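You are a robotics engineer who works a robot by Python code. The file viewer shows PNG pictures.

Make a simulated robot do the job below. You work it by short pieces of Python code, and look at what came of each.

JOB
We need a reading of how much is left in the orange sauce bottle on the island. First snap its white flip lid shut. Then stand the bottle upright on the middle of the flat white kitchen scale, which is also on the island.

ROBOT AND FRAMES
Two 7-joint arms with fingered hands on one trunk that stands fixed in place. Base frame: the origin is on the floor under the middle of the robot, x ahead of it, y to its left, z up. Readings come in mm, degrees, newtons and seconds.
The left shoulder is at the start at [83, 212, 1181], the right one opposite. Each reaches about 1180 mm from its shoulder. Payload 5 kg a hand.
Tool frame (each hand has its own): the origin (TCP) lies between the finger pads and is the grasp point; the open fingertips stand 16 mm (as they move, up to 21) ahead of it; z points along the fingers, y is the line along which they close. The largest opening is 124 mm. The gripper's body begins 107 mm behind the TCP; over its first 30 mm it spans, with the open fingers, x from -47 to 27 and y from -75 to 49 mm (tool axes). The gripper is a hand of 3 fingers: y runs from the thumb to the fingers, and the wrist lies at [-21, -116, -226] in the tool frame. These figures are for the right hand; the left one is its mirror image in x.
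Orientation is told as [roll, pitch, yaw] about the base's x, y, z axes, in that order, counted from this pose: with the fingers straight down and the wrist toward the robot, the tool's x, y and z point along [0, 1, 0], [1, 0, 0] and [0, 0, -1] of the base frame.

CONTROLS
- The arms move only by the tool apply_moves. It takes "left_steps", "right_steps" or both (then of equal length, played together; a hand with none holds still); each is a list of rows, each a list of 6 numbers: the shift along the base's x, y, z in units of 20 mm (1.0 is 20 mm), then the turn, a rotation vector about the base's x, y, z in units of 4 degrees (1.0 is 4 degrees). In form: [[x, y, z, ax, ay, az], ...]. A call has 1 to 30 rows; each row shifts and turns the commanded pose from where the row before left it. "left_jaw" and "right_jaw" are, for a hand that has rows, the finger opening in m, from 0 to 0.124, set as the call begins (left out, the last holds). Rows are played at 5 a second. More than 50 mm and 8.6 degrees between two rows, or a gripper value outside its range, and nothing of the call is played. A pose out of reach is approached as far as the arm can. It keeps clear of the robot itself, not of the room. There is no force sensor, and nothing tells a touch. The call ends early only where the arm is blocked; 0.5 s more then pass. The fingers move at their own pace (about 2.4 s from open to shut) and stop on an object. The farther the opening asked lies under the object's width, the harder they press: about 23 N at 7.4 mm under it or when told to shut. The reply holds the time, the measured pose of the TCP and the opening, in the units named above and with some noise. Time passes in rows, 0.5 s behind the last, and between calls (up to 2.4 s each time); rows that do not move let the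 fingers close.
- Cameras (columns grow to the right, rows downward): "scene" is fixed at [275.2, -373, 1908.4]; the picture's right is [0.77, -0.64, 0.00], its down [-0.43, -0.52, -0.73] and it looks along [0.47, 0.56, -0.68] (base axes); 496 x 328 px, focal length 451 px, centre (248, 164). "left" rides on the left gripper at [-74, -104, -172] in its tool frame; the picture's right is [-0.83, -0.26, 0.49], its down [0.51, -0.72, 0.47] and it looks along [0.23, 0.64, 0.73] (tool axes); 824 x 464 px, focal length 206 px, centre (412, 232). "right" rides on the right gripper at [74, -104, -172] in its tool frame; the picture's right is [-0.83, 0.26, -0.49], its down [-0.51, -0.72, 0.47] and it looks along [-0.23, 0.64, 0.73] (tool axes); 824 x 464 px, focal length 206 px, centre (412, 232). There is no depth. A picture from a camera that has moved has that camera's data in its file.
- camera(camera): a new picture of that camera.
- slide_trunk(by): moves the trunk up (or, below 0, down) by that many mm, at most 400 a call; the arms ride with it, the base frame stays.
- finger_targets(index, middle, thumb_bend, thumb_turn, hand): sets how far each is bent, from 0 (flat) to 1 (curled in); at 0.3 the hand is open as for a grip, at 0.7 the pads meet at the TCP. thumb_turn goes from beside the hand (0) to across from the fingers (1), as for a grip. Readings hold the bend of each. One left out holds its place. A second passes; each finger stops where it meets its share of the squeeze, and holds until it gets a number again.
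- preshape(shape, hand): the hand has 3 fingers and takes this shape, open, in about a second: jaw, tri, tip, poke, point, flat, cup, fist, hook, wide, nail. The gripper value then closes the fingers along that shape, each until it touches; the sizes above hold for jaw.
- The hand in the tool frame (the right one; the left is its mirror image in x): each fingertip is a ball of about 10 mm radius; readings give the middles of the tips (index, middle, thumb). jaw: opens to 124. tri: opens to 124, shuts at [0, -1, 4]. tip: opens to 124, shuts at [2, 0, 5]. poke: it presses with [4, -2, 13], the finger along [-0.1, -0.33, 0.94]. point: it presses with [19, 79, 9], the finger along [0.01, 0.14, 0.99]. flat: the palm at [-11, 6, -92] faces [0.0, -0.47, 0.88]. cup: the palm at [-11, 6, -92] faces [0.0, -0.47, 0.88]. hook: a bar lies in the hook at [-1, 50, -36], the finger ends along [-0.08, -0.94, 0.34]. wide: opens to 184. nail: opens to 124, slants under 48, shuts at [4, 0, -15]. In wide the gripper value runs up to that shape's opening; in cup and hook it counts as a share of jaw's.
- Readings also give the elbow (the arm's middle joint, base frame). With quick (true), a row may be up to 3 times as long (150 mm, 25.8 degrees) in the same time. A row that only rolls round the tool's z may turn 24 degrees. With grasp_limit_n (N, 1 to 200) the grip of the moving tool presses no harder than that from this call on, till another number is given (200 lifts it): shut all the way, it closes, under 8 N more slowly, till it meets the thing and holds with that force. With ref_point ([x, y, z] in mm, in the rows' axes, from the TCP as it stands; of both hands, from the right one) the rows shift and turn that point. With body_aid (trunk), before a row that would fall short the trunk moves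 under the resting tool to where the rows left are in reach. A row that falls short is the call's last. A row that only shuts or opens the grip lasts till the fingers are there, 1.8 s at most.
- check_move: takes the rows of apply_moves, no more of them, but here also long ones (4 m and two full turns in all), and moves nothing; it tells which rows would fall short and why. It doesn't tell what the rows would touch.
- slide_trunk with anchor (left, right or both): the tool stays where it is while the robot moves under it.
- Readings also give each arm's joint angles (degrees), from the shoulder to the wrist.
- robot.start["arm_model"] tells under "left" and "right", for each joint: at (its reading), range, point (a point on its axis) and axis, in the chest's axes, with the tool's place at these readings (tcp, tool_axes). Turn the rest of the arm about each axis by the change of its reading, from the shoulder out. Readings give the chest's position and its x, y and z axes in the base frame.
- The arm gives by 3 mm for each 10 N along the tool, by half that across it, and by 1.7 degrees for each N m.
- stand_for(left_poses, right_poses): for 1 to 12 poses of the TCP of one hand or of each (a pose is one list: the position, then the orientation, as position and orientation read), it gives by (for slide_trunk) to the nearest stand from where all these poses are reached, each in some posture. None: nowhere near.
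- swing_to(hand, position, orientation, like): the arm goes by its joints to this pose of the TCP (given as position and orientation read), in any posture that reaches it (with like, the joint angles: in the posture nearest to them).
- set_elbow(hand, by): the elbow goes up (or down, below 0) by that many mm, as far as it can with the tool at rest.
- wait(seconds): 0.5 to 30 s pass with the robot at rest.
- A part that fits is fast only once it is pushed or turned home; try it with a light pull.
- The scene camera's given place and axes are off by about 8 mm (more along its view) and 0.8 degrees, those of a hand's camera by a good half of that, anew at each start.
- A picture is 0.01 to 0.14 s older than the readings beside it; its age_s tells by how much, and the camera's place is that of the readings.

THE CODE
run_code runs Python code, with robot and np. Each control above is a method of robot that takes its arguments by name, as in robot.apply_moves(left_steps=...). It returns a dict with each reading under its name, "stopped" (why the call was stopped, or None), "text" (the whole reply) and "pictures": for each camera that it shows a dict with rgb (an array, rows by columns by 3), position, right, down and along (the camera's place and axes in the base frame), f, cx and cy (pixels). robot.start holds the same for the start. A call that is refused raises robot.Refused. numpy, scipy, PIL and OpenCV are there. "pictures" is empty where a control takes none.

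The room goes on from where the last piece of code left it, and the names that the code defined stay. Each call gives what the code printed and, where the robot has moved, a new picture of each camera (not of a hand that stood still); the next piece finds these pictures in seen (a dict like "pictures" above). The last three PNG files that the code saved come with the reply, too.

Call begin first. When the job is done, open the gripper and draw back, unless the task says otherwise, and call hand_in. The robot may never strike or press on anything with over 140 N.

Request:
begin()

```text
The code runs in /workdir/runs/start0.
t: 0.0
left_position: [695.4, 301.2, 1429.7]
left_orientation: [0.1, 0.0, 0.0]
left_width: 123.7
left_shape: jaw
left_bend: [0.3, 0.3, 0.3, 0.97]
left_fingertips: [[-9.4, 70.8, 4.5], [16.0, 71.4, 5.1], [-0.6, -72.0, 1.5]]
left_joint angles: [10.4, 133.3, 51.8, 91.2, 111.7, -76.9, 34.7]
left_elbow: [225.7, 539.8, 1496.2]
right_position: [535.9, -272.1, 1345.7]
right_orientation: [0.0, -0.1, 0.0]
right_width: 123.8
right_shape: jaw
right_bend: [0.3, 0.3, 0.3, 0.97]
right_fingertips: [[9.4, 70.8, 4.0], [-15.9, 71.2, 5.5], [0.3, -71.8, 2.8]]
right_joint angles: [33.6, 126.1, 35.9, 120.1, 113.7, -72.3, 47.7]
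right_elbow: [99.8, -585.8, 1481.3]
trunk travel left (down, up): [-375.0, 188.0]
chest position: [65.7, -0.6, 1191.2]
chest axes: [[0.8552, 0.0002, -0.5184], [-0.0002, 1.0, 0.0], [0.5184, 0.0001, 0.8552]]
at 0 s; pictures: scene, right, left
```

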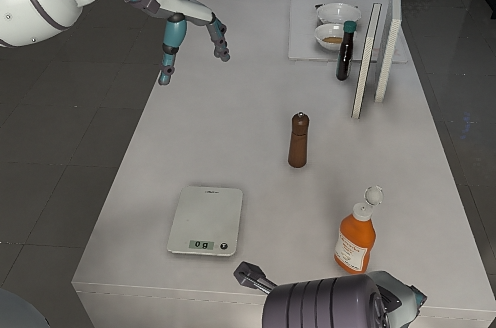

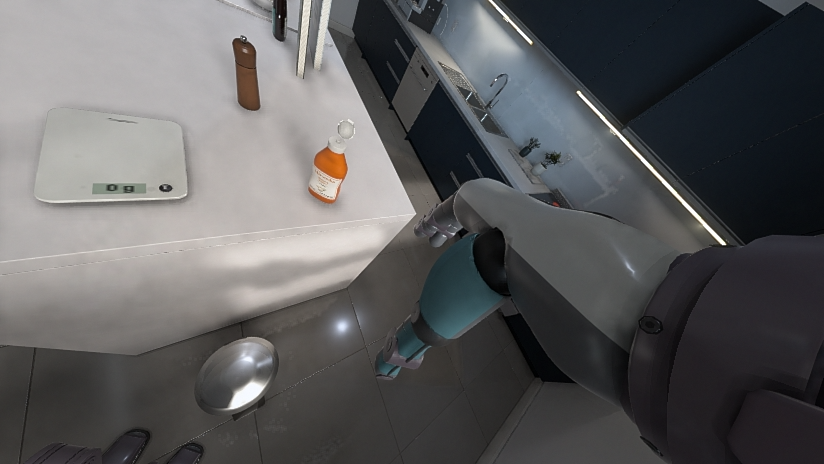

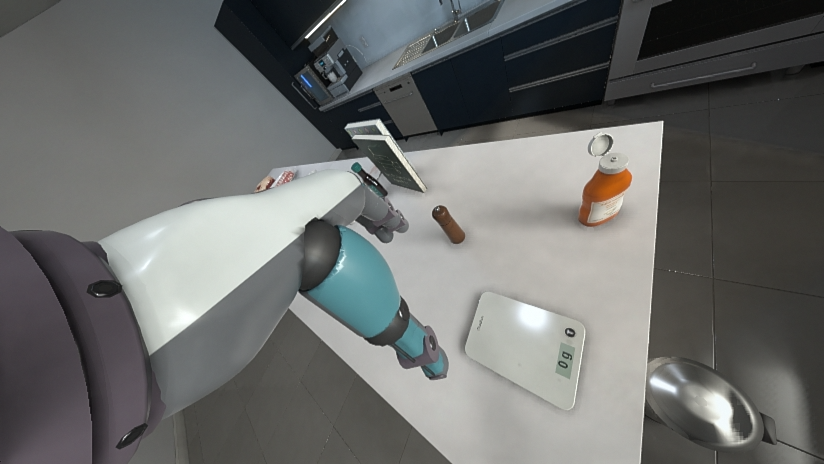

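```python
from PIL import Image
import cv2
S=robot.start
print(S.keys())
for k,p in S['pictures'].items():
    print(k,{a:(np.round(b,4).tolist() if a!='rgb' else b.shape) for a,b in p.items()})
print(S['arm_model'])
def crop(p,box,s,name):
    im=Image.fromarray(p['rgb']).crop(box)
    im=im.resize((im.width*s,im.height*s),Image.BICUBIC); im.save(name)
P0=S['pictures']
crop(P0['scene'],(320,170,400,290),8,'a.png')
crop(P0['right'],(290,105,370,215),8,'b.png')
crop(P0['left'],(565,120,655,235),8,'c.png')
```

```text
dict_keys(['stopped', 'text', 't', 'left_position', 'left_orientation', 'left_width', 'left_shape', 'left_bend', 'left_fingertips', 'left_joint angles', 'left_elbow', 'right_position', 'right_orientation', 'right_width', 'right_shape', 'right_bend', 'right_fingertips', 'right_joint angles', 'right_elbow', 'trunk travel left (down, up)', 'chest position', 'chest axes', 'pictures', 'arm_model'])
scene {'position': [275.2, -373.0, 1908.4], 'right': [0.7701, -0.6379, 0.0], 'down': [-0.4342, -0.5242, -0.7325], 'along': [0.4673, 0.5641, -0.6807], 'f': 450.6, 'cx': 248.0, 'cy': 164.0, 'age_s': 0.09, 'rgb': (328, 496, 3)}
right {'position': [431.4, -197.8, 1516.2], 'right': [0.2622, -0.8306, 0.4913], 'down': [-0.7214, -0.5068, -0.4718], 'along': [0.6409, -0.2308, -0.7321], 'f': 205.5, 'cx': 412.0, 'cy': 232.0, 'age_s': 0.094, 'rgb': (464, 824, 3)}
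left {'position': [590.3, 225.7, 1601.7], 'right': [-0.2612, -0.8298, -0.4933], 'down': [-0.7229, 0.5068, -0.4698], 'along': [0.6398, 0.2338, -0.7321], 'f': 205.5, 'cx': 412.0, 'cy': 232.0, 'age_s': 0.062, 'rgb': (464, 824, 3)}
{'left': {'at': [10.39, 133.27, 51.82, 91.16, 111.68, -76.94, 34.67], 'range': [[-66.0, 170.0], [-23.0, 147.0], [-147.0, 147.0], [2.0, 144.0], [-164.0, 164.0], [-115.0, 115.0], [-172.0, 172.0]], 'point': [[20.0, 127.9, 0.0], [20.0, 211.7, 0.0], [2.2, 316.2, 96.8], [-21.0, 540.7, 346.7], [46.6, 488.3, 464.8], [198.9, 322.1, 663.2], [250.0, 322.1, 642.8]], 'axis': [[0.0, -1.0, 0.0], [0.9836, 0.0, 0.1803], [0.1236, -0.7281, -0.6742], [0.8543, 0.4237, -0.301], [-0.5072, 0.5535, -0.6606], [-0.2104, -0.8229, -0.5279], [-0.9287, -0.0004, 0.3708]], 'slides': [False, False, False, False, False, False, False], 'tcp': [414.9, 300.8, 530.4], 'tool_axes': [[-0.0007, 1.0, -0.0006], [0.855, 0.0009, 0.5186], [0.5186, -0.0001, -0.855]]}, 'right': {'at': [33.57, 126.09, 35.89, 120.11, 113.73, -72.27, 47.68], 'range': [[-66.0, 170.0], [-23.0, 147.0], [-147.0, 147.0], [2.0, 144.0], [-164.0, 164.0], [-115.0, 115.0], [-172.0, 172.0]], 'point': [[20.0, -128.0, 0.0], [20.0, -211.7, 0.0], [-26.8, -327.7, 70.4], [-121.0, -585.9, 265.0], [-50.1, -505.3, 363.7], [106.3, -293.9, 508.7], [157.4, -293.9, 488.3]], 'axis': [[0.0, -1.0, 0.0], [-0.8332, 0.0, -0.5529], [-0.3257, -0.8081, 0.4908], [-0.8504, 0.4772, 0.2214], [0.5208, 0.704, 0.4828], [0.274, -0.6735, 0.6866], [0.9287, -0.0002, -0.3708]], 'slides': [False, False, False, False, False, False, False], 'tcp': [322.3, -272.6, 375.9], 'tool_axes': [[0.0003, 1.0, 0.0003], [0.855, -0.0004, 0.5186], [0.5186, 0.0001, -0.855]]}}
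at 0 s; pictures: a.png, b.png, c.png
```

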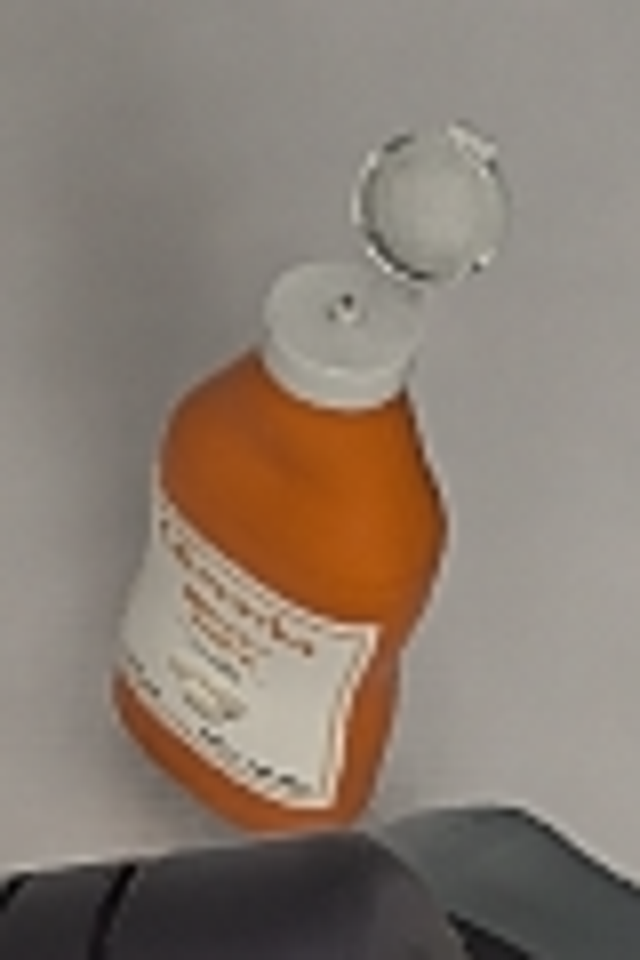

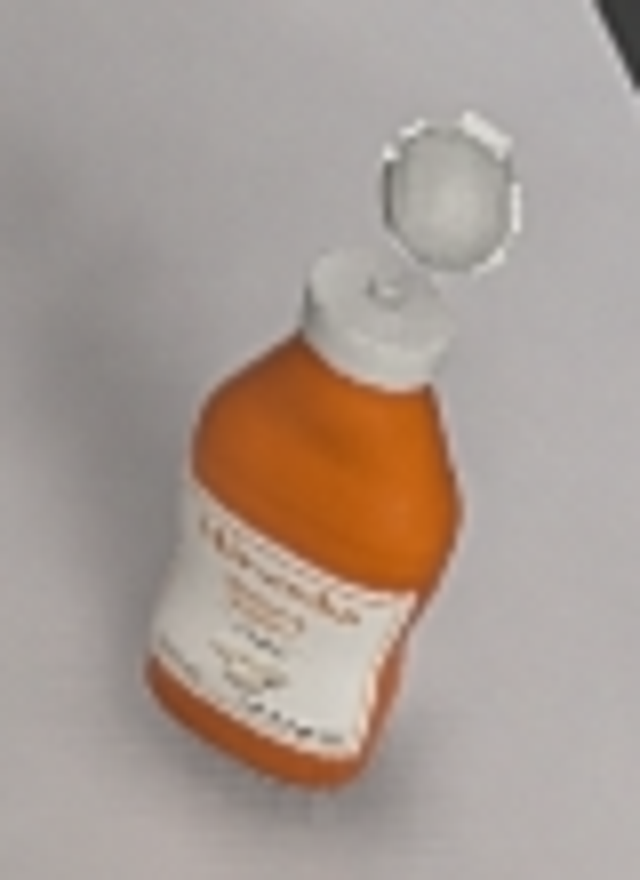

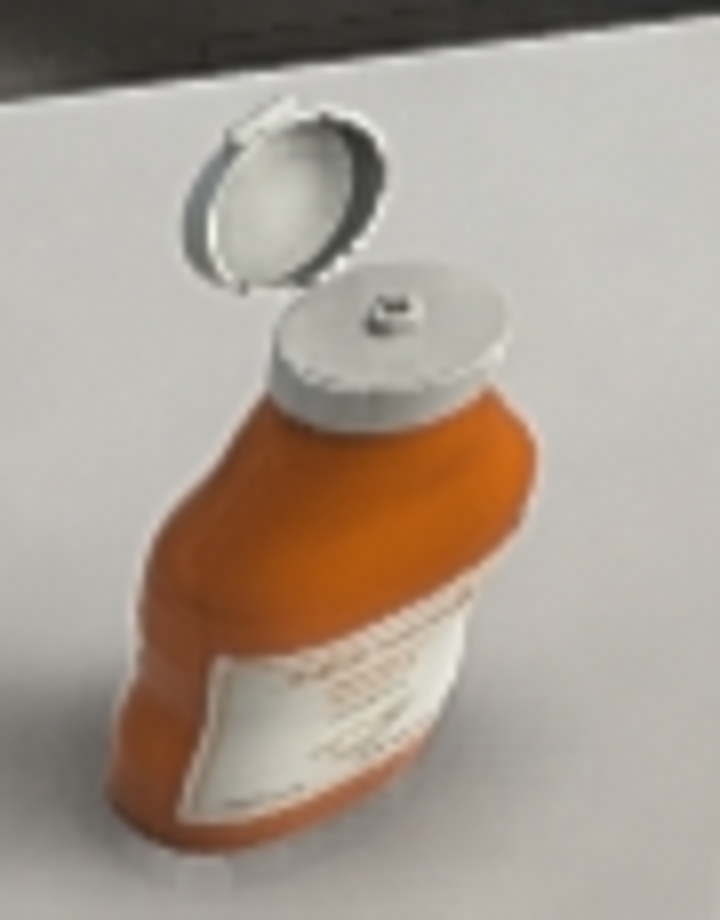

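```python
def ray(p,u,v):
    d=np.array(p['along'])+np.array(p['right'])*(u-p['cx'])/p['f']+np.array(p['down'])*(v-p['cy'])/p['f']
    return np.array(p['position'],float),d/np.linalg.norm(d)
def tri(obs):
    A=np.zeros((3,3));b=np.zeros(3);rs=[]
    for p,u,v in obs:
        o,d=ray(p,u,v);M=np.eye(3)-np.outer(d,d);A+=M;b+=M@o;rs.append((o,M))
    x=np.linalg.solve(A,b)
    return np.round(x,1),[round(float(np.linalg.norm(M@(x-o))),1) for o,M in rs]
def proj(p,X):
    d=np.array(X,float)-np.array(p['position']);z=d@np.array(p['along'])
    return np.array([p['cx']+p['f']*(d@np.array(p['right']))/z,p['cy']+p['f']*(d@np.array(p['down']))/z])
def onz(p,u,v,z):
    o,d=ray(p,u,v);return np.round(o+d*(z-o[2])/d[2],1)
s,r,l=P0['scene'],P0['right'],P0['left']
print('nozzle',tri([(s,320+347/8,170+303/8),(r,290+387/8,105+283/8),(l,565+395/8,120+305/8)]))
print('lid c',tri([(s,320+432/8,170+203/8),(r,290+452/8,105+195/8),(l,565+290/8,120+197/8)]))
print('lid tab',tri([(s,320+473/8,170+140/8),(r,290+486/8,105+130/8),(l,565+262/8,120+120/8)]))
print('mill top',tri([(s,300.5,114.5),(r,243.5,38.5),(l,438,208.5)]))
print('scale button',tri([(s,224,246),(r,166,188),(l,570,332)]))
print('table corner',tri([(r,416,213),(l,663,121)]))
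crop(s,(155,175,255,265),8,'a.png')
crop(r,(25,95,200,215),5,'b.png')
crop(l,(455,280,600,420),6,'c.png')
```

```text
nozzle (array([ 834.3,  -59.6, 1209. ]), [16.6, 13.8, 3.6])
lid c (array([ 865.3,  -59. , 1223.3]), [17.2, 14.0, 4.1])
lid tab (array([ 876.9,  -59.1, 1239.2]), [17.0, 13.7, 4.3])
mill top (array([ 988.2,  270.4, 1180.7]), [17.0, 11.5, 6.1])
scale button (array([ 631.9,  157.2, 1035.4]), [15.2, 12.2, 5.1])
table corner (array([ 978.5, -352.4, 1002.4]), [5.7, 5.7])
at 0 s; pictures: a.png, b.png, c.png
```

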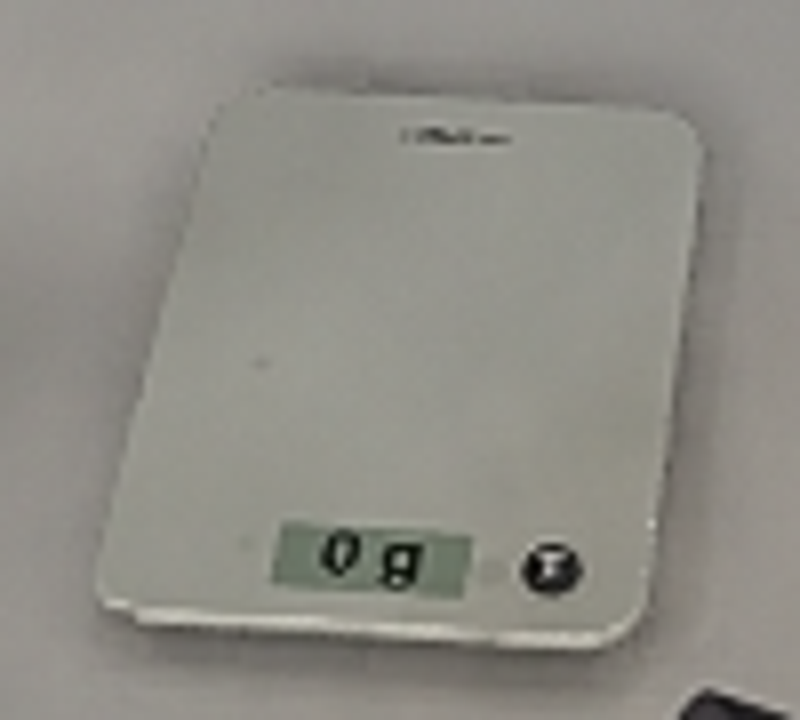

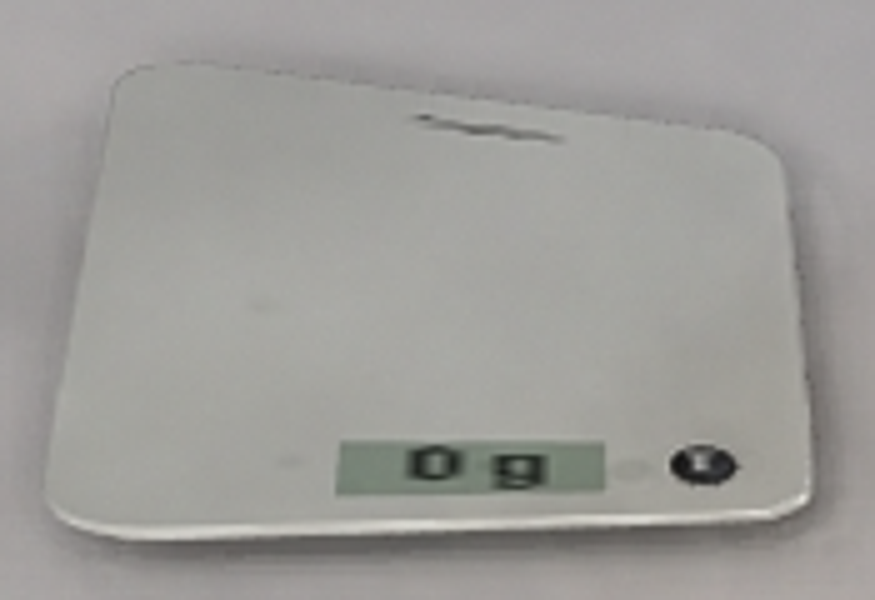

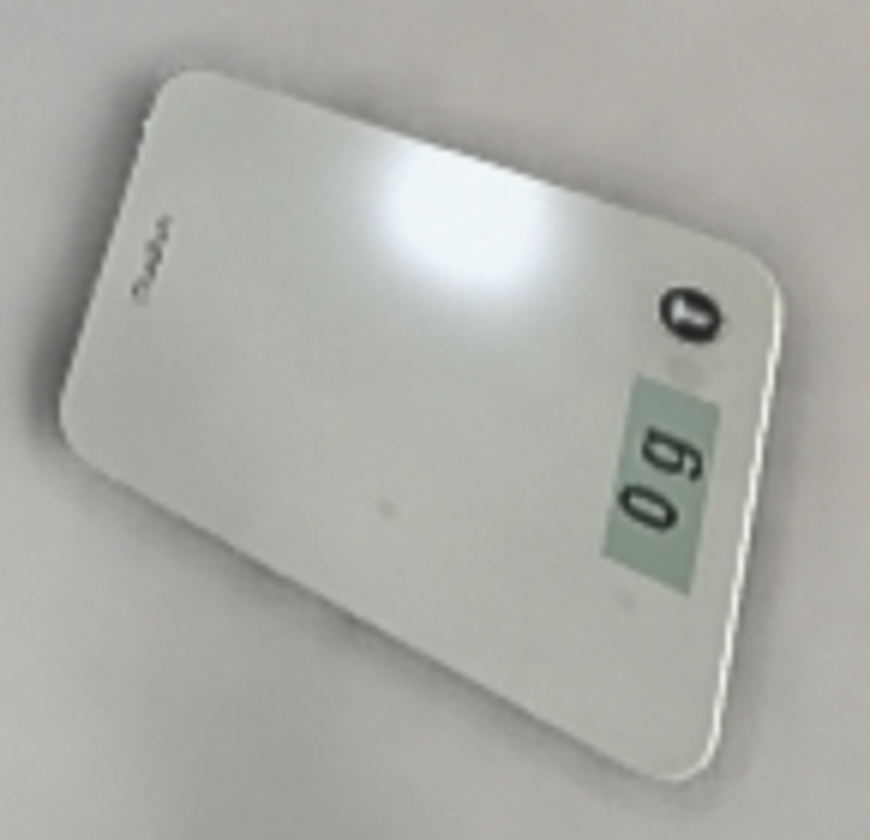

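```python
from scipy.spatial.transform import Rotation as Rot
R0=np.array([[0,1,0],[1,0,0],[0,0,-1.]]).T
def o2R(o): return Rot.from_euler('xyz',o,degrees=True).as_matrix()@R0
def R2o(R): return Rot.from_matrix(R@R0.T).as_euler('xyz',degrees=True)
ST=dict(S)
def upd(r):
    global ST
    for k,v in r.items():
        if k not in('pictures',): ST[k]=v
    if r.get('stopped'): print('STOPPED',r['stopped'])
    return r
def pose(h): return np.array(ST[h+'_position'],float),o2R(ST[h+'_orientation'])
def mkrows(p0,Ra,p1,Rb,step=25,ang=5,n=None):
    dp=np.array(p1,float)-p0; rv=Rot.from_matrix(Rb@Ra.T).as_rotvec(degrees=True)
    if n is None: n=int(max(1,np.ceil(np.linalg.norm(dp)/step),np.ceil(np.linalg.norm(rv)/ang)))
    return [list(map(float,np.r_[dp/n/20,rv/n/4]))]*n
def show(h):
    print(h,ST[h+'_position'],ST[h+'_orientation'],'w',ST[h+'_width'],'j',ST[h+'_joint angles'],'el',ST[h+'_elbow'])
def go(h,p1,R1=None,step=25,ang=5,jaw=None,quiet=False,**kw):
    p0,Ra=pose(h)
    if R1 is None: R1=Ra
    rows=mkrows(p0,Ra,p1,R1,step,ang)
    while rows:
        a={h+'_steps':rows[:30]}; rows=rows[30:]
        if jaw is not None: a[h+'_jaw']=jaw
        r=upd(robot.apply_moves(**a,**kw))
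        if r['stopped']: break
    if not quiet: show(h)
    return r
def chk(h,wps):
    p0,Ra=pose(h);rows=[]
    for p1,R1 in wps:
        rows+=mkrows(p0,Ra,p1,R1,n=2);p0,Ra=np.array(p1,float),R1
    r=robot.check_move(**{h+'_steps':rows});print(r['text'])
def Rzy(z,y):
    z=np.array(z,float);z/=np.linalg.norm(z);y=np.array(y,float);y-=z*(y@z);y/=np.linalg.norm(y)
    return np.c_[np.cross(y,z),y,z]
for nm,p,uv in [('s tl',s,(72,283)),('s edge',s,(250,298)),('r corner',r,(416,213)),('r edge',r,(0,262)),('l corner',l,(663,121)),('l edge',l,(641,463)),('bottle base r',r,(322,199)),('mill',r,(249,106)),('mill l',l,(458,238))]:
    print(nm,onz(p,*uv,1015))
for nm,p,uvs in [('s',s,[(183,185),(244,188),(236,256),(166,251)]),('r',r,[(48,106),(181,123),(188,197),(33,202)]),('l',l,[(482,290),(587,322),(574,413),(463,353)])]:
    c=np.array([onz(p,*uv,1030) for uv in uvs]);print(nm,c.tolist(),c.mean(0))
```

```text
s tl [ 328.2  316.7 1015. ]
s edge [ 614.8   30.1 1015. ]
r corner [ 957.5 -345.5 1015. ]
r edge [ 434.2  184.  1015. ]
l corner [ 976.4 -346.1 1015. ]
l edge [ 439.9  186.4 1015. ]
bottle base r [ 800.6  -74.5 1015. ]
mill [ 958.3  247.  1015. ]
mill l [ 974.2  268.8 1015. ]
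s [[688.1, 403.2, 1030.0], [809.0, 288.3, 1030.0], [654.1, 128.6, 1030.0], [535.2, 245.6, 1030.0]] [ 671.6    266.425 1030.   ]
r [[660.5, 376.6, 1030.0], [774.1, 259.0, 1030.0], [627.1, 113.8, 1030.0], [512.8, 228.2, 1030.0]] [ 643.625  244.4   1030.   ]
l [[782.3, 277.8, 1030.0], [632.7, 120.1, 1030.0], [514.7, 235.4, 1030.0], [665.8, 390.6, 1030.0]] [ 648.875  255.975 1030.   ]
at 0 s; pictures: none, as the robot has not moved
```

```python
Rg=Rzy([0,1,-0.15],[1,0,0]);print(R2o(Rg))
chk('right',[([760,-300,1300],Rg),([830,-220,1130],Rg),([830,-60,1115],Rg),([830,-60,1180],Rg),([647,250,1180],Rg),([647,250,1130],Rg)])
Rl=o2R([0,0,-45])
chk('left',[([800,100,1420],Rl),([890,-60,1350],Rl),([890,-60,1240],Rl),([820,-60,1220],Rl)])
```

```text
[81.46923439  0.          0.        ]
right hand would fall short: row 10, 11, 12 (row 10: joint 2, 5 at its end (1 is at the shoulder); short by 88.0 mm and 0.0 degrees; another posture of the arm reaches the last pose; with body_aid the robot looks for a place from which the rows are in reach)
right fingertips at the last pose, as now bent (base frame): [[718.0, 255.0, 1138.0], [719.0, 252.0, 1113.0], [575.0, 251.0, 1130.0]]
left hand would fall short: row 2, 3, 4, 5, 6, 7, 8 (row 2: joint 2 at its end (1 is at the shoulder); short by 11.0 mm and 2.0 degrees; another posture of the arm reaches the last pose; with body_aid the robot looks for a place from which the rows are in reach)
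left fingertips at the last pose, as now bent (base frame): [[864.0, -117.0, 1216.0], [881.0, -99.0, 1215.0], [769.0, -10.0, 1218.0]]
at 0 s; pictures: scene
```

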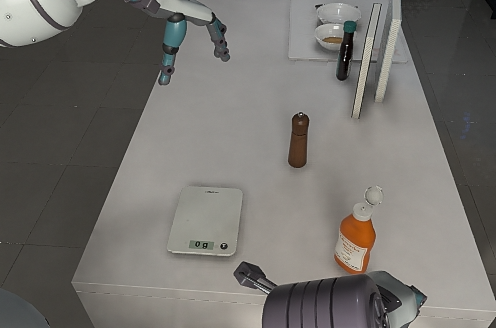

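```python
r=robot.stand_for(right_poses=[[830,-220,1130,81.5,0,0],[830,-60,1115,81.5,0,0],[647,250,1130,81.5,0,0]],left_poses=[[890,-60,1240,0,0,-45],[820,-60,1220,0,0,-45]]);print(r['text'])
r=upd(robot.slide_trunk(by=150,anchor='both'));print(r['text'])
chk('right',[([760,-300,1300],Rg),([830,-220,1130],Rg),([830,-60,1115],Rg),([830,-60,1180],Rg),([647,250,1180],Rg),([647,250,1130],Rg)])
chk('left',[([800,100,1420],Rl),([890,-60,1350],Rl),([890,-60,1240],Rl),([820,-60,1220],Rl)])
```

```text
by: 100.0
t: 2.9
left_position: [694.7, 300.6, 1426.7]
left_orientation: [0.1, 0.1, 0.0]
left_width: 123.7
left_shape: jaw
left_bend: [0.3, 0.3, 0.3, 0.97]
left_fingertips: [[-9.4, 70.8, 4.5], [16.0, 71.4, 5.1], [-0.6, -72.0, 1.5]]
left_joint angles: [-10.7, 131.2, 41.9, 101.6, 103.7, -61.0, 41.8]
left_elbow: [204.6, 556.9, 1631.4]
right_position: [534.8, -271.8, 1343.5]
right_orientation: [0.0, 0.0, 0.0]
right_width: 123.8
right_shape: jaw
right_bend: [0.3, 0.3, 0.3, 0.97]
right_fingertips: [[9.4, 70.8, 4.0], [-15.9, 71.2, 5.5], [0.3, -71.8, 2.8]]
right_joint angles: [9.8, 126.4, 24.2, 129.9, 96.9, -55.6, 58.5]
right_elbow: [96.5, -586.6, 1632.6]
trunk travel left (down, up): [-525.0, 38.0]
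chest position: [15.7, 0.1, 1347.7]
chest axes: [[0.9648, 0.0, -0.263], [0.0, 1.0, 0.0], [0.263, 0.0, 0.9648]]
right hand would fall short: row 2, 3, 4, 5, 6, 7, 8, 9, 10, 11, 12 (row 2: joint 1, 5 at its end (1 is at the shoulder); short by 15.0 mm and 6.0 degrees; another posture of the arm reaches the last pose; with body_aid the robot looks for a place from which the rows are in reach)
right fingertips at the last pose, as now bent (base frame): [[719.0, 254.0, 1140.0], [720.0, 252.0, 1115.0], [576.0, 251.0, 1132.0]]
left hand would fall short: row 3, 4, 5, 6, 7, 8 (row 3: joint 2 at its end (1 is at the shoulder); short by 70.0 mm and 0.0 degrees; another posture of the arm reaches the last pose; with body_aid the robot looks for a place from which the rows are in reach)
left fingertips at the last pose, as now bent (base frame): [[864.0, -116.0, 1219.0], [882.0, -99.0, 1218.0], [769.0, -9.0, 1221.0]]
at 3 s; pictures: scene
```

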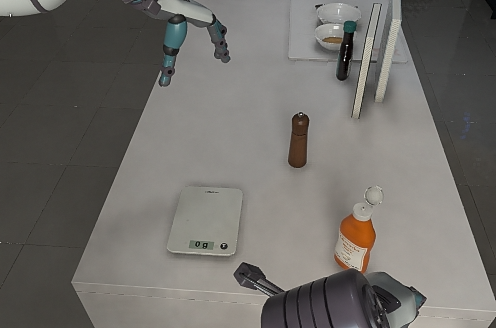

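```python
from scipy.optimize import least_squares
AM=S['arm_model']
def chest(): return np.array(ST['chest position']),np.array(ST['chest axes']).T
def fk(h,q,ch=None):
    m=AM[h];cp,cR=ch or chest()
    R=np.eye(3);t=np.zeros(3);pts=[]
    for i in range(7):
        a=np.array(m['axis'][i]);a=a/np.linalg.norm(a);p=np.array(m['point'][i])
        pts.append(cp+cR@(R@p+t))
        Ri=Rot.from_rotvec(a*np.radians(q[i]-m['at'][i])).as_matrix()
        t=R@(p-Ri@p)+t;R=R@Ri
    return cp+cR@(R@np.array(m['tcp'])+t),cR@R@np.array(m['tool_axes']).T,np.array(pts)
for h in('left','right'):
    p,R,pts=fk(h,ST[h+'_joint angles']);print(p.round(1),R2o(R).round(1),pts[3].round())
def ik(h,p,R,q0,w=0.02,ch=None,qref=None):
    rg=np.array(AM[h]['range']);lo,hi=rg[:,0]+3,rg[:,1]-3
    qr=np.array(q0 if qref is None else qref,float)
    def f(q):
        pp,RR,_=fk(h,q,ch)
        return np.r_[pp-p,Rot.from_matrix(RR@R.T).as_rotvec(degrees=True)*5,w*(q-qr)]
    o=least_squares(f,np.clip(q0,lo+.1,hi-.1),bounds=(lo,hi),max_nfev=60)
    return o.x,np.linalg.norm(o.fun[:6])
rng=np.random.default_rng(0)
def sols(h,p,R,n=12):
    rg=np.array(AM[h]['range']);out=[]
    for i in range(n):
        q,e=ik(h,np.array(p,float),R,rng.uniform(rg[:,0],rg[:,1])*0.7+0.3*rg.mean(1))
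        if e<2: out.append(q);print('  ',q.round(),'el',fk(h,q)[2][3].round(),'wr',fk(h,q)[2][5].round())
    return out
print('grasp');a=sols('right',[830,-60,1115],Rg)
print('scale');a=sols('right',[647,250,1130],Rg)
print('left');a=sols('left',[890,-60,1240],Rl)
```

```text
[ 695.9  300.8 1428.3] [-0.   0.1  0.1] [ 205.  556. 1630.]
[ 536.4 -272.9 1344.3] [ 0.   0.1 -0.1] [  96. -588. 1634.]
grasp
   [ 111.   42. -126.   87.   73.   27.  105.] el [ 410. -510. 1359.] wr [ 714. -286. 1127.]
   [  46.    0.    9.   87. -115.   70. -152.] el [ 313. -219.  952.] wr [ 714. -286. 1127.]
   [-63. 142.  43.  87.  82.  34. 102.] el [ 425. -486. 1397.] wr [ 714. -286. 1127.]
   [  50.   26.  -22.   87.  -91.   42. -144.] el [ 308. -411. 1002.] wr [ 714. -286. 1127.]
   [  49.   24.  -19.   87.  -93.   44. -145.] el [ 307. -396.  993.] wr [ 714. -286. 1127.]
   [  56.   36.  -38.   87.  -77.   30. -147.] el [ 319. -473. 1057.] wr [ 714. -286. 1127.]
   [ 100.   46. -109.   87. -127.  -19.  -64.] el [ 389. -533. 1299.] wr [ 714. -286. 1127.]
   [ 108.   44. -121.   87. -113.  -24.  -72.] el [ 403. -520. 1339.] wr [ 714. -286. 1127.]
   [ 47.  19. -13.  87.  82. -50.  35.] el [ 305. -358.  974.] wr [ 714. -286. 1127.]
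   [  61.   40.  -47.   87.  -68.   25. -150.] el [ 326. -497. 1089.] wr [ 714. -286. 1127.]
   [  60.   40.  -47.   87.  -69.   25. -150.] el [ 326. -496. 1088.] wr [ 714. -286. 1127.]
scale
   [ 36.   2. -32. 110.  34. -45.  70.] el [ 235. -207.  907.] wr [ 531.   24. 1142.]
   [  44.   12.  -43.  110. -150.   38.  -93.] el [ 287. -286.  941.] wr [ 531.   24. 1142.]
   [ 31.  -9. -23. 110.  36. -53.  55.] el [ 191. -122.  898.] wr [ 531.   24. 1142.]
   [ 27. -20. -15. 110.  35. -60.  43.] el [158. -39. 912.] wr [ 531.   24. 1142.]
   [ 58.  22. -60. 110.  16. -31. 117.] el [ 355. -364. 1020.] wr [ 531.   24. 1142.]
   [  43.   11.  -41.  110. -149.   39.  -95.] el [ 279. -276.  935.] wr [ 531.   24. 1142.]
   [  33.   -5.  -27.  110. -145.   50. -119.] el [ 209. -157.  899.] wr [ 531.   24. 1142.]
   [ 27. -20. -15. 110.  35. -60.  43.] el [158. -39. 912.] wr [ 531.   24. 1142.]
   [  55.   21.  -57.  110. -161.   32.  -68.] el [ 345. -354. 1005.] wr [ 531.   24. 1142.]
left
   [ 93.  10. -45.  64.  59. -83.  -4.] el [ 505.  268. 1262.] wr [ 823.   37. 1466.]
   [  83.  -11.   -5.   64. -160.   99.  157.] el [ 481.  115. 1195.] wr [ 823.   37. 1466.]
   [ 94.  12. -50.  64.  63. -81.  -3.] el [ 505.  281. 1276.] wr [ 823.   37. 1466.]
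   [ 95.  12. -51.  64.  64. -80.  -2.] el [ 505.  283. 1280.] wr [ 823.   37. 1466.]
   [107.  18. -76.  64.  84. -67.   2.] el [ 501.  324. 1364.] wr [ 823.   37. 1466.]
   [ 87.   2. -29.  64.  44. -91. -10.] el [ 499.  213. 1220.] wr [ 823.   37. 1466.]
at 3 s; pictures: none, as the robot has not moved
```

```python
VIEWS={'right':[P0['right']],'left':[P0['left']],'scene':[P0['scene']]}
q,e=ik('right',np.array([640,-330,1330.]),Rg,[60,40,-47,87,110,-25,30]);print(q.round(),e)
q0=np.array(ST['right_joint angles'])
for t in np.linspace(0,1,8):
    p,R,pts=fk('right',q0+(q-q0)*t);print(p.round(),pts[3].round(),pts[5].round())
ql,e=ik('left',np.array([680,260,1450.]),Rl,[107,18,-76,64,84,-67,2]);print(ql.round(),e)
q0=np.array(ST['left_joint angles'])
for t in np.linspace(0,1,8):
    p,R,pts=fk('left',q0+(ql-q0)*t);print(p.round(),pts[3].round(),pts[5].round())
try:
    r=upd(robot.swing_to(hand='right',position=[640,-330,1330],orientation=R2o(Rg).tolist(),like=q.tolist()));show('right')
except robot.Refused as e: print(e)
```

```text
[ 33.  72.  -5. 108. 133. -41.  33.] 0.013323604742125912
[ 536. -273. 1344.] [  96. -588. 1634.] [ 421. -294. 1570.]
[ 544. -295. 1349.] [  77. -625. 1581.] [ 430. -357. 1568.]
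[ 553. -313. 1352.] [  65. -655. 1524.] [ 437. -416. 1554.]
[ 564. -327. 1351.] [  60. -676. 1462.] [ 447. -468. 1527.]
[ 579. -337. 1349.] [  63. -687. 1398.] [ 459. -511. 1490.]
[ 596. -341. 1344.] [  73. -690. 1334.] [ 476. -541. 1445.]
[ 616. -339. 1338.] [  91. -683. 1272.] [ 497. -557. 1395.]
[ 640. -330. 1330.] [ 115. -667. 1214.] [ 524. -556. 1342.]
[117.  54. -64.  94. 101. -88.  -1.] 0.0038089162533105417
[ 696.  301. 1428.] [ 205.  556. 1630.] [ 580.  322. 1654.]
[ 642.  467. 1467.] [ 101.  617. 1591.] [ 511.  479. 1685.]
[ 588.  571. 1447.] [  39.  661. 1511.] [ 452.  598. 1660.]
[ 571.  602. 1396.] [  34.  685. 1418.] [ 436.  663. 1603.]
[ 595.  565. 1355.] [  83.  689. 1344.] [ 472.  664. 1555.]
[ 638.  479. 1352.] [ 168.  672. 1314.] [ 537.  605. 1549.]
[ 672.  368. 1388.] [ 260.  635. 1341.] [ 595.  496. 1595.]
[ 680.  260. 1450.] [ 330.  582. 1420.] [ 613.  357. 1676.]
right [639.4, -328.7, 1330.0] [81.4, 0.1, 0.2] w 123.8 j [67.8, 85.2, -50.7, 108.0, 160.1, -32.6, 11.7] el [106.8, -683.5, 1321.6]
at 7 s; pictures: scene, right
```

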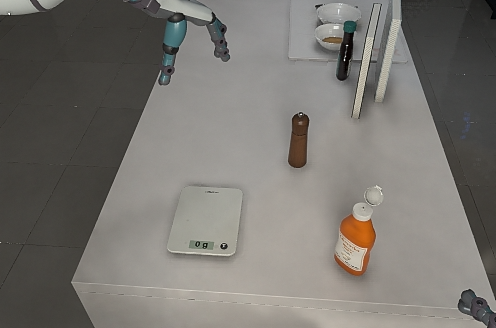

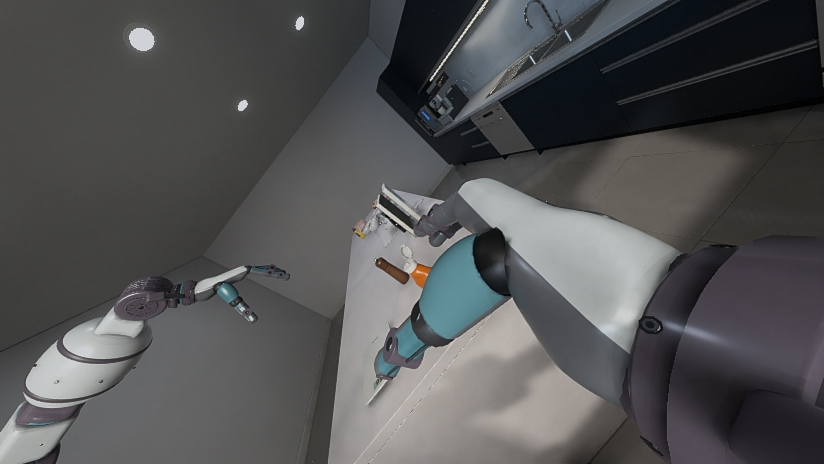

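```python
VIEWS['right'].append(seen['right']);VIEWS['scene'].append(seen['scene'])
r=upd(robot.set_elbow(hand='right',by=-150));show('right')
chk('right',[([760,-300,1300],Rg),([830,-220,1130],Rg),([830,-60,1115],Rg),([830,-60,1180],Rg),([647,250,1180],Rg),([647,250,1130],Rg)])
try:
    r=upd(robot.swing_to(hand='left',position=[700,300,1450],orientation=[0,0,-45],like=ql.tolist()));show('left')
except robot.Refused as e: print(e)
chk('left',[([800,100,1420],Rl),([890,-60,1350],Rl),([890,-60,1240],Rl),([820,-60,1220],Rl)])
```

```text
right [639.7, -329.1, 1330.3] [81.4, 0.2, -0.1] w 123.8 j [33.0, 67.5, -0.3, 108.2, 125.9, -45.1, 38.2] el [125.2, -655.6, 1177.1]
every row is in reach
right fingertips at the last pose, as now bent (base frame): [[718.0, 255.0, 1138.0], [719.0, 252.0, 1113.0], [575.0, 251.0, 1129.0]]
it found no way there; nothing moved
left hand would fall short: row 3, 4, 5, 6, 7, 8 (row 3: joint 2 at its end (1 is at the shoulder); short by 69.0 mm and 0.0 degrees; another posture of the arm reaches the last pose; with body_aid the robot looks for a place from which the rows are in reach)
left fingertips at the last pose, as now bent (base frame): [[864.0, -116.0, 1216.0], [882.0, -98.0, 1215.0], [769.0, -8.0, 1218.0]]
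at 10 s; pictures: scene
```

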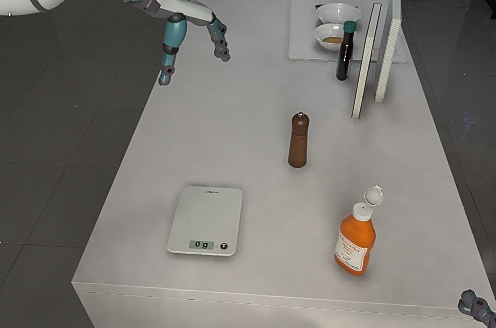

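```python
r=upd(robot.set_elbow(hand='left',by=-250));show('left');print(r['text'][:300])
chk('left',[([800,100,1420],Rl),([890,-60,1350],Rl),([890,-60,1240],Rl),([820,-60,1220],Rl)])
```

```text
left [694.6, 301.2, 1429.7] [0.1, -0.1, 0.0] w 123.8 j [-66.1, 124.8, 118.6, 101.6, 75.4, -97.6, 41.5] el [330.3, 586.9, 1406.6]
t: 13.0
left_position: [694.6, 301.2, 1429.7]
left_orientation: [0.1, -0.1, 0.0]
left_width: 123.8
left_shape: jaw
left_bend: [0.3, 0.3, 0.3, 0.97]
left_fingertips: [[-9.4, 70.8, 4.5], [15.7, 71.9, 4.7], [-0.6, -72.0, 1.5]]
left_joint angles: [-66.1, 124.8, 118.6, 101.6, 75.4, -97.6, 41.5]
left_elbo
left hand would fall short: row 3, 4, 5, 6, 7, 8 (row 3: joint 2 at its end (1 is at the shoulder); short by 71.0 mm and 0.0 degrees; another posture of the arm reaches the last pose; with body_aid the robot looks for a place from which the rows are in reach)
left fingertips at the last pose, as now bent (base frame): [[864.0, -117.0, 1216.0], [883.0, -100.0, 1215.0], [770.0, -10.0, 1218.0]]
at 13 s; pictures: scene
```

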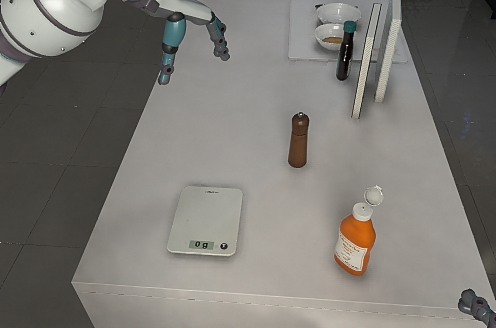

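```python
q0=np.array(ST['left_joint angles'])
def dev(h,q0,q1):
    a=fk(h,q0)[0];b=fk(h,q1)[0];m=0;zm=1e9
    for t in np.linspace(0,1,12):
        p=fk(h,q0+(q1-q0)*t)[0];u=np.clip((p-a)@(b-a)/((b-a)@(b-a)+1e-9),0,1)
        m=max(m,np.linalg.norm(p-a-u*(b-a)));zm=min(zm,p[2])
    return round(m),round(zm-min(a[2],b[2]))
for P in([620,560,1400],[560,620,1380],[650,600,1350],[600,700,1350]):
  for o in([0,0,0],[0,-30,0],[-30,-20,0]):
    q,e=ik('left',np.array(P,float),o2R(o),[20,75,20,100,100,-70,30]);print(P,o,q.round(),round(e,1),dev('left',q0,q),fk('left',q)[2][3].round())
```

```text
[620, 560, 1400] [0, 0, 0] [  7. 108.  27.  97. 101. -69.  16.] 0.0 (28, 0) [  88.  663. 1498.]
[620, 560, 1400] [0, -30, 0] [ 22.  78.  29. 114.  70. -65.  20.] 0.0 (89, 0) [  75.  684. 1263.]
[620, 560, 1400] [-30, -20, 0] [ 30.  80.  20.  97. 105. -65.  12.] 0.0 (83, 0) [  84.  686. 1281.]
[560, 620, 1380] [0, 0, 0] [ 23.  94.  22.  99.  92. -82.  11.] 0.0 (76, 0) [  61.  689. 1389.]
[560, 620, 1380] [0, -30, 0] [ 16.  67.  46. 114.  72. -74.   8.] 0.0 (110, 0) [  61.  663. 1179.]
[560, 620, 1380] [-30, -20, 0] [ 23.  70.  39.  96. 100. -79.   8.] 0.0 (109, 0) [  80.  671. 1206.]
[650, 600, 1350] [0, 0, 0] [  2. 107.  26.  93. 101. -64.  11.] 0.0 (25, 0) [ 102.  665. 1487.]
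[650, 600, 1350] [0, -30, 0] [ 19.  76.  27. 109.  70. -59.  14.] 0.0 (111, 0) [  73.  681. 1242.]
[650, 600, 1350] [-30, -20, 0] [ 37.  75.  13.  91. 102. -67.   5.] 0.0 (128, 0) [ 108.  677. 1246.]
[600, 700, 1350] [0, 0, 0] [ 13.  98.  21.  87.  98. -73.  -0.] 0.0 (62, 0) [  70.  684. 1423.]
[600, 700, 1350] [0, -30, 0] [ 16.  69.  42. 102.  76. -66.  -3.] 0.0 (125, 0) [  61.  668. 1192.]
[600, 700, 1350] [-30, -20, 0] [ 29.  75.  27.  81. 106. -75.  -6.] 0.0 (127, 0) [  91.  678. 1241.]
at 13 s; pictures: none, as the robot has not moved
```

```python
try:
    r=upd(robot.swing_to(hand='left',position=[620,560,1400],orientation=[-30,-20,0],like=[30,80,20,97,105,-65,12]));show('left')
except robot.Refused as e: print(e)
chk('left',[([700,300,1450],o2R([0,-20,-20])),([800,100,1420],Rl),([890,-60,1350],Rl),([890,-60,1240],Rl),([820,-60,1220],Rl)])
```

```text
left [619.3, 560.3, 1398.7] [-29.9, -20.2, -0.3] w 123.8 j [42.4, 106.1, -18.0, 97.4, 139.9, -41.3, -6.9] el [8.8, 673.6, 1463.0]
every row is in reach
left fingertips at the last pose, as now bent (base frame): [[865.0, -116.0, 1217.0], [883.0, -99.0, 1216.0], [770.0, -10.0, 1219.0]]
at 20 s; pictures: scene, left
```

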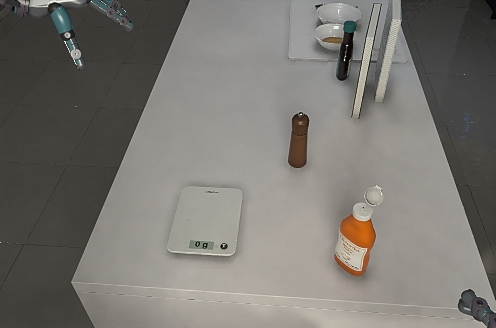

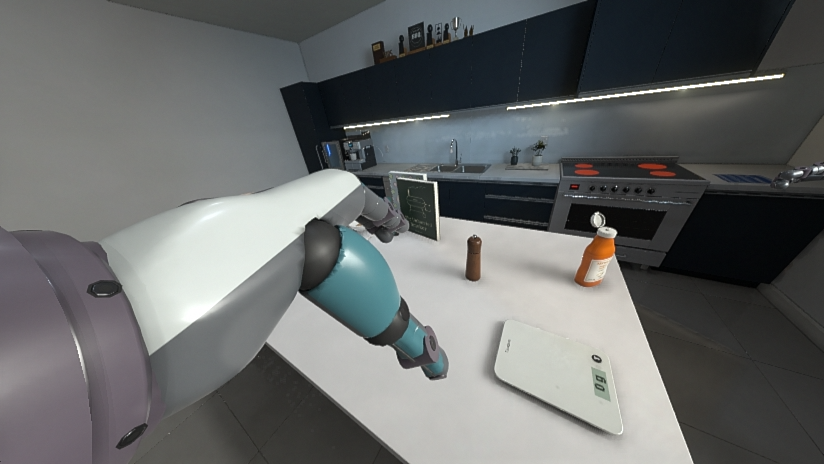

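```python
VIEWS['left'].append(seen['left'])
def snap(c):
    r=robot.camera(camera=c);p=r['pictures'][c];VIEWS[c].append(p);return p
upd(robot.set_elbow(hand='left',by=-120));show('left')
go('left',[740,330,1230],o2R([0,-15,0]))
upd(robot.wait(seconds=0.5));p=snap('left');Image.fromarray(p['rgb']).save('a.png')
go('left',[860,140,1330],o2R([0,-15,-20]))
upd(robot.wait(seconds=0.5));p=snap('left');Image.fromarray(p['rgb']).save('b.png')
go('right',[800,-260,1200],Rg)
upd(robot.wait(seconds=0.5));p=snap('right')
```

```text
left [619.7, 558.5, 1397.6] [-30.1, -19.9, -0.4] w 123.9 j [94.4, 93.4, -55.5, 97.5, 118.4, -53.5, 6.5] el [40.8, 690.8, 1357.9]
left [743.5, 331.9, 1232.6] [0.1, -15.2, 0.2] w 123.9 j [91.5, 66.5, -63.2, 114.3, 52.6, -68.8, 49.0] el [256.3, 639.8, 1306.1]
left [859.2, 140.6, 1328.7] [-0.3, -15.0, -20.1] w 123.9 j [102.3, 41.0, -63.8, 91.2, 63.8, -68.0, 28.7] el [415.0, 504.6, 1334.6]
right [795.7, -260.3, 1199.2] [81.5, 0.1, 0.1] w 123.9 j [51.2, 46.4, -20.0, 87.4, 113.5, -47.4, 28.6] el [263.0, -551.7, 1089.3]
at 33 s; pictures: scene, right, left, a.png, b.png
```

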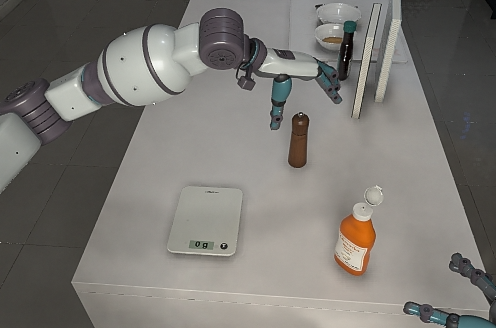

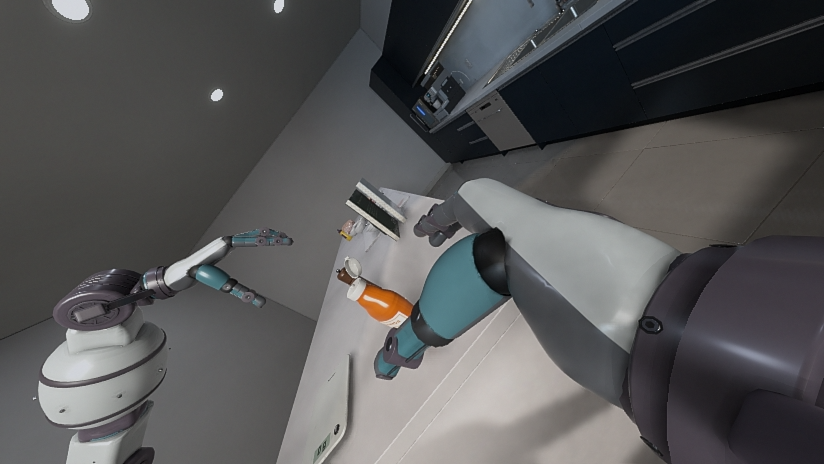

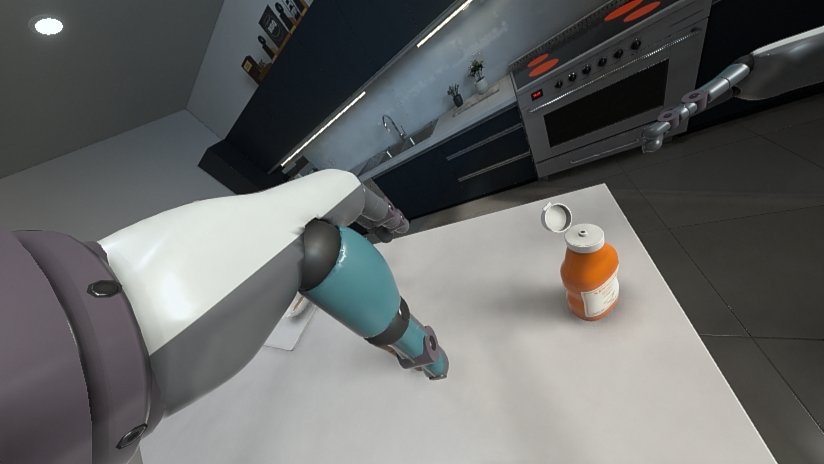

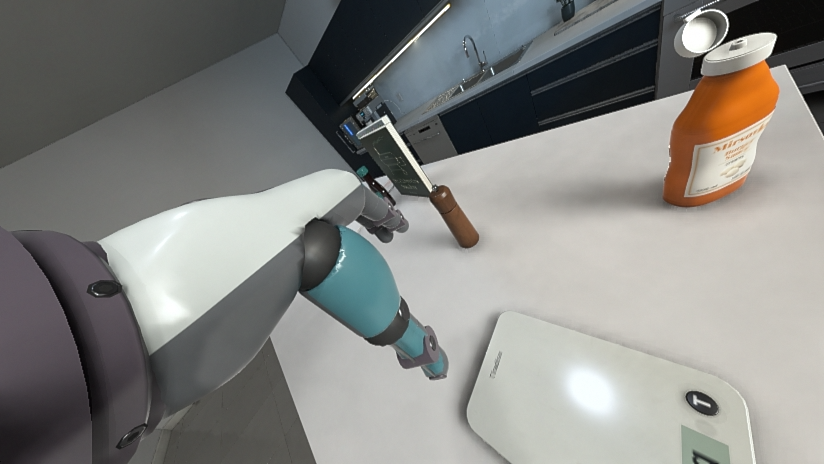

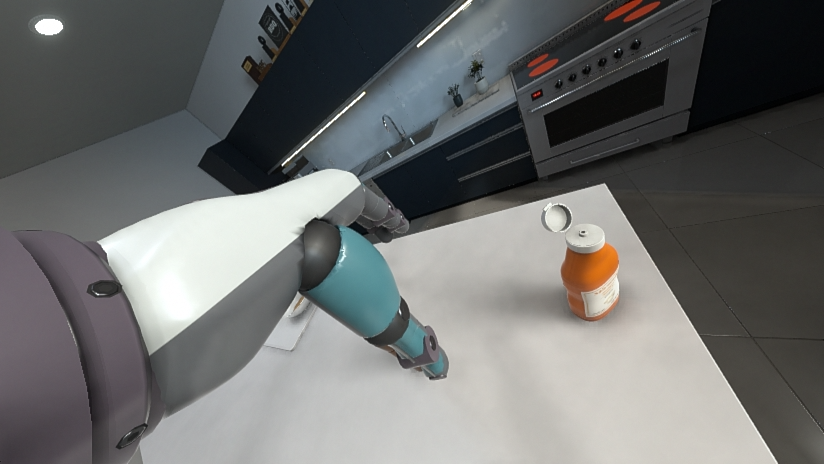

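```python
go('left',[925,10,1310],o2R([0,0,0]))
upd(robot.wait(seconds=0.5));p=snap('left')
go('right',[830,-200,1140],Rg)
upd(robot.wait(seconds=0.5));p=snap('right')
def tile(items,name,half=32,s=6,cols=4):
    ims=[]
    from PIL import ImageDraw
    for p,X in items:
        u,v=proj(p,X);u0,v0=int(u-half),int(v-half)
        im=Image.fromarray(p['rgb']).crop((u0,v0,u0+2*half,v0+2*half)).resize((2*half*s,2*half*s),Image.BICUBIC)
        ImageDraw.Draw(im).text((2,2),f'{len(ims)}: {u0},{v0}',fill=(255,0,255));ims.append(im);print(len(ims)-1,u0,v0)
    W=2*half*s;o=Image.new('RGB',(W*min(cols,len(ims)),W*((len(ims)-1)//cols+1)))
    for i,im in enumerate(ims):o.paste(im,(W*(i%cols),W*(i//cols)))
    o.save(name)
print({k:len(v) for k,v in VIEWS.items()})
tile([(p,[848,-60,1215]) for p in VIEWS['left']+VIEWS['right'][1:]],'a.png',half=40,s=5)
```

```text
left [925.8, 11.8, 1310.3] [0.0, 0.2, -0.1] w 123.9 j [109.4, 16.1, -70.3, 63.6, 57.8, -84.2, 43.5] el [500.5, 312.7, 1386.4]
right [831.6, -201.1, 1139.8] [81.5, 0.1, 0.0] w 123.9 j [52.4, 39.4, -24.1, 82.5, 110.3, -44.4, 24.8] el [289.4, -504.9, 1061.8]
{'right': 4, 'left': 5, 'scene': 2}
0 566 111
1 562 183
2 679 -6
3 528 182
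4 490 295
5 364 214
6 307 232
7 277 222
at 38 s; pictures: scene, right, left, a.png
```

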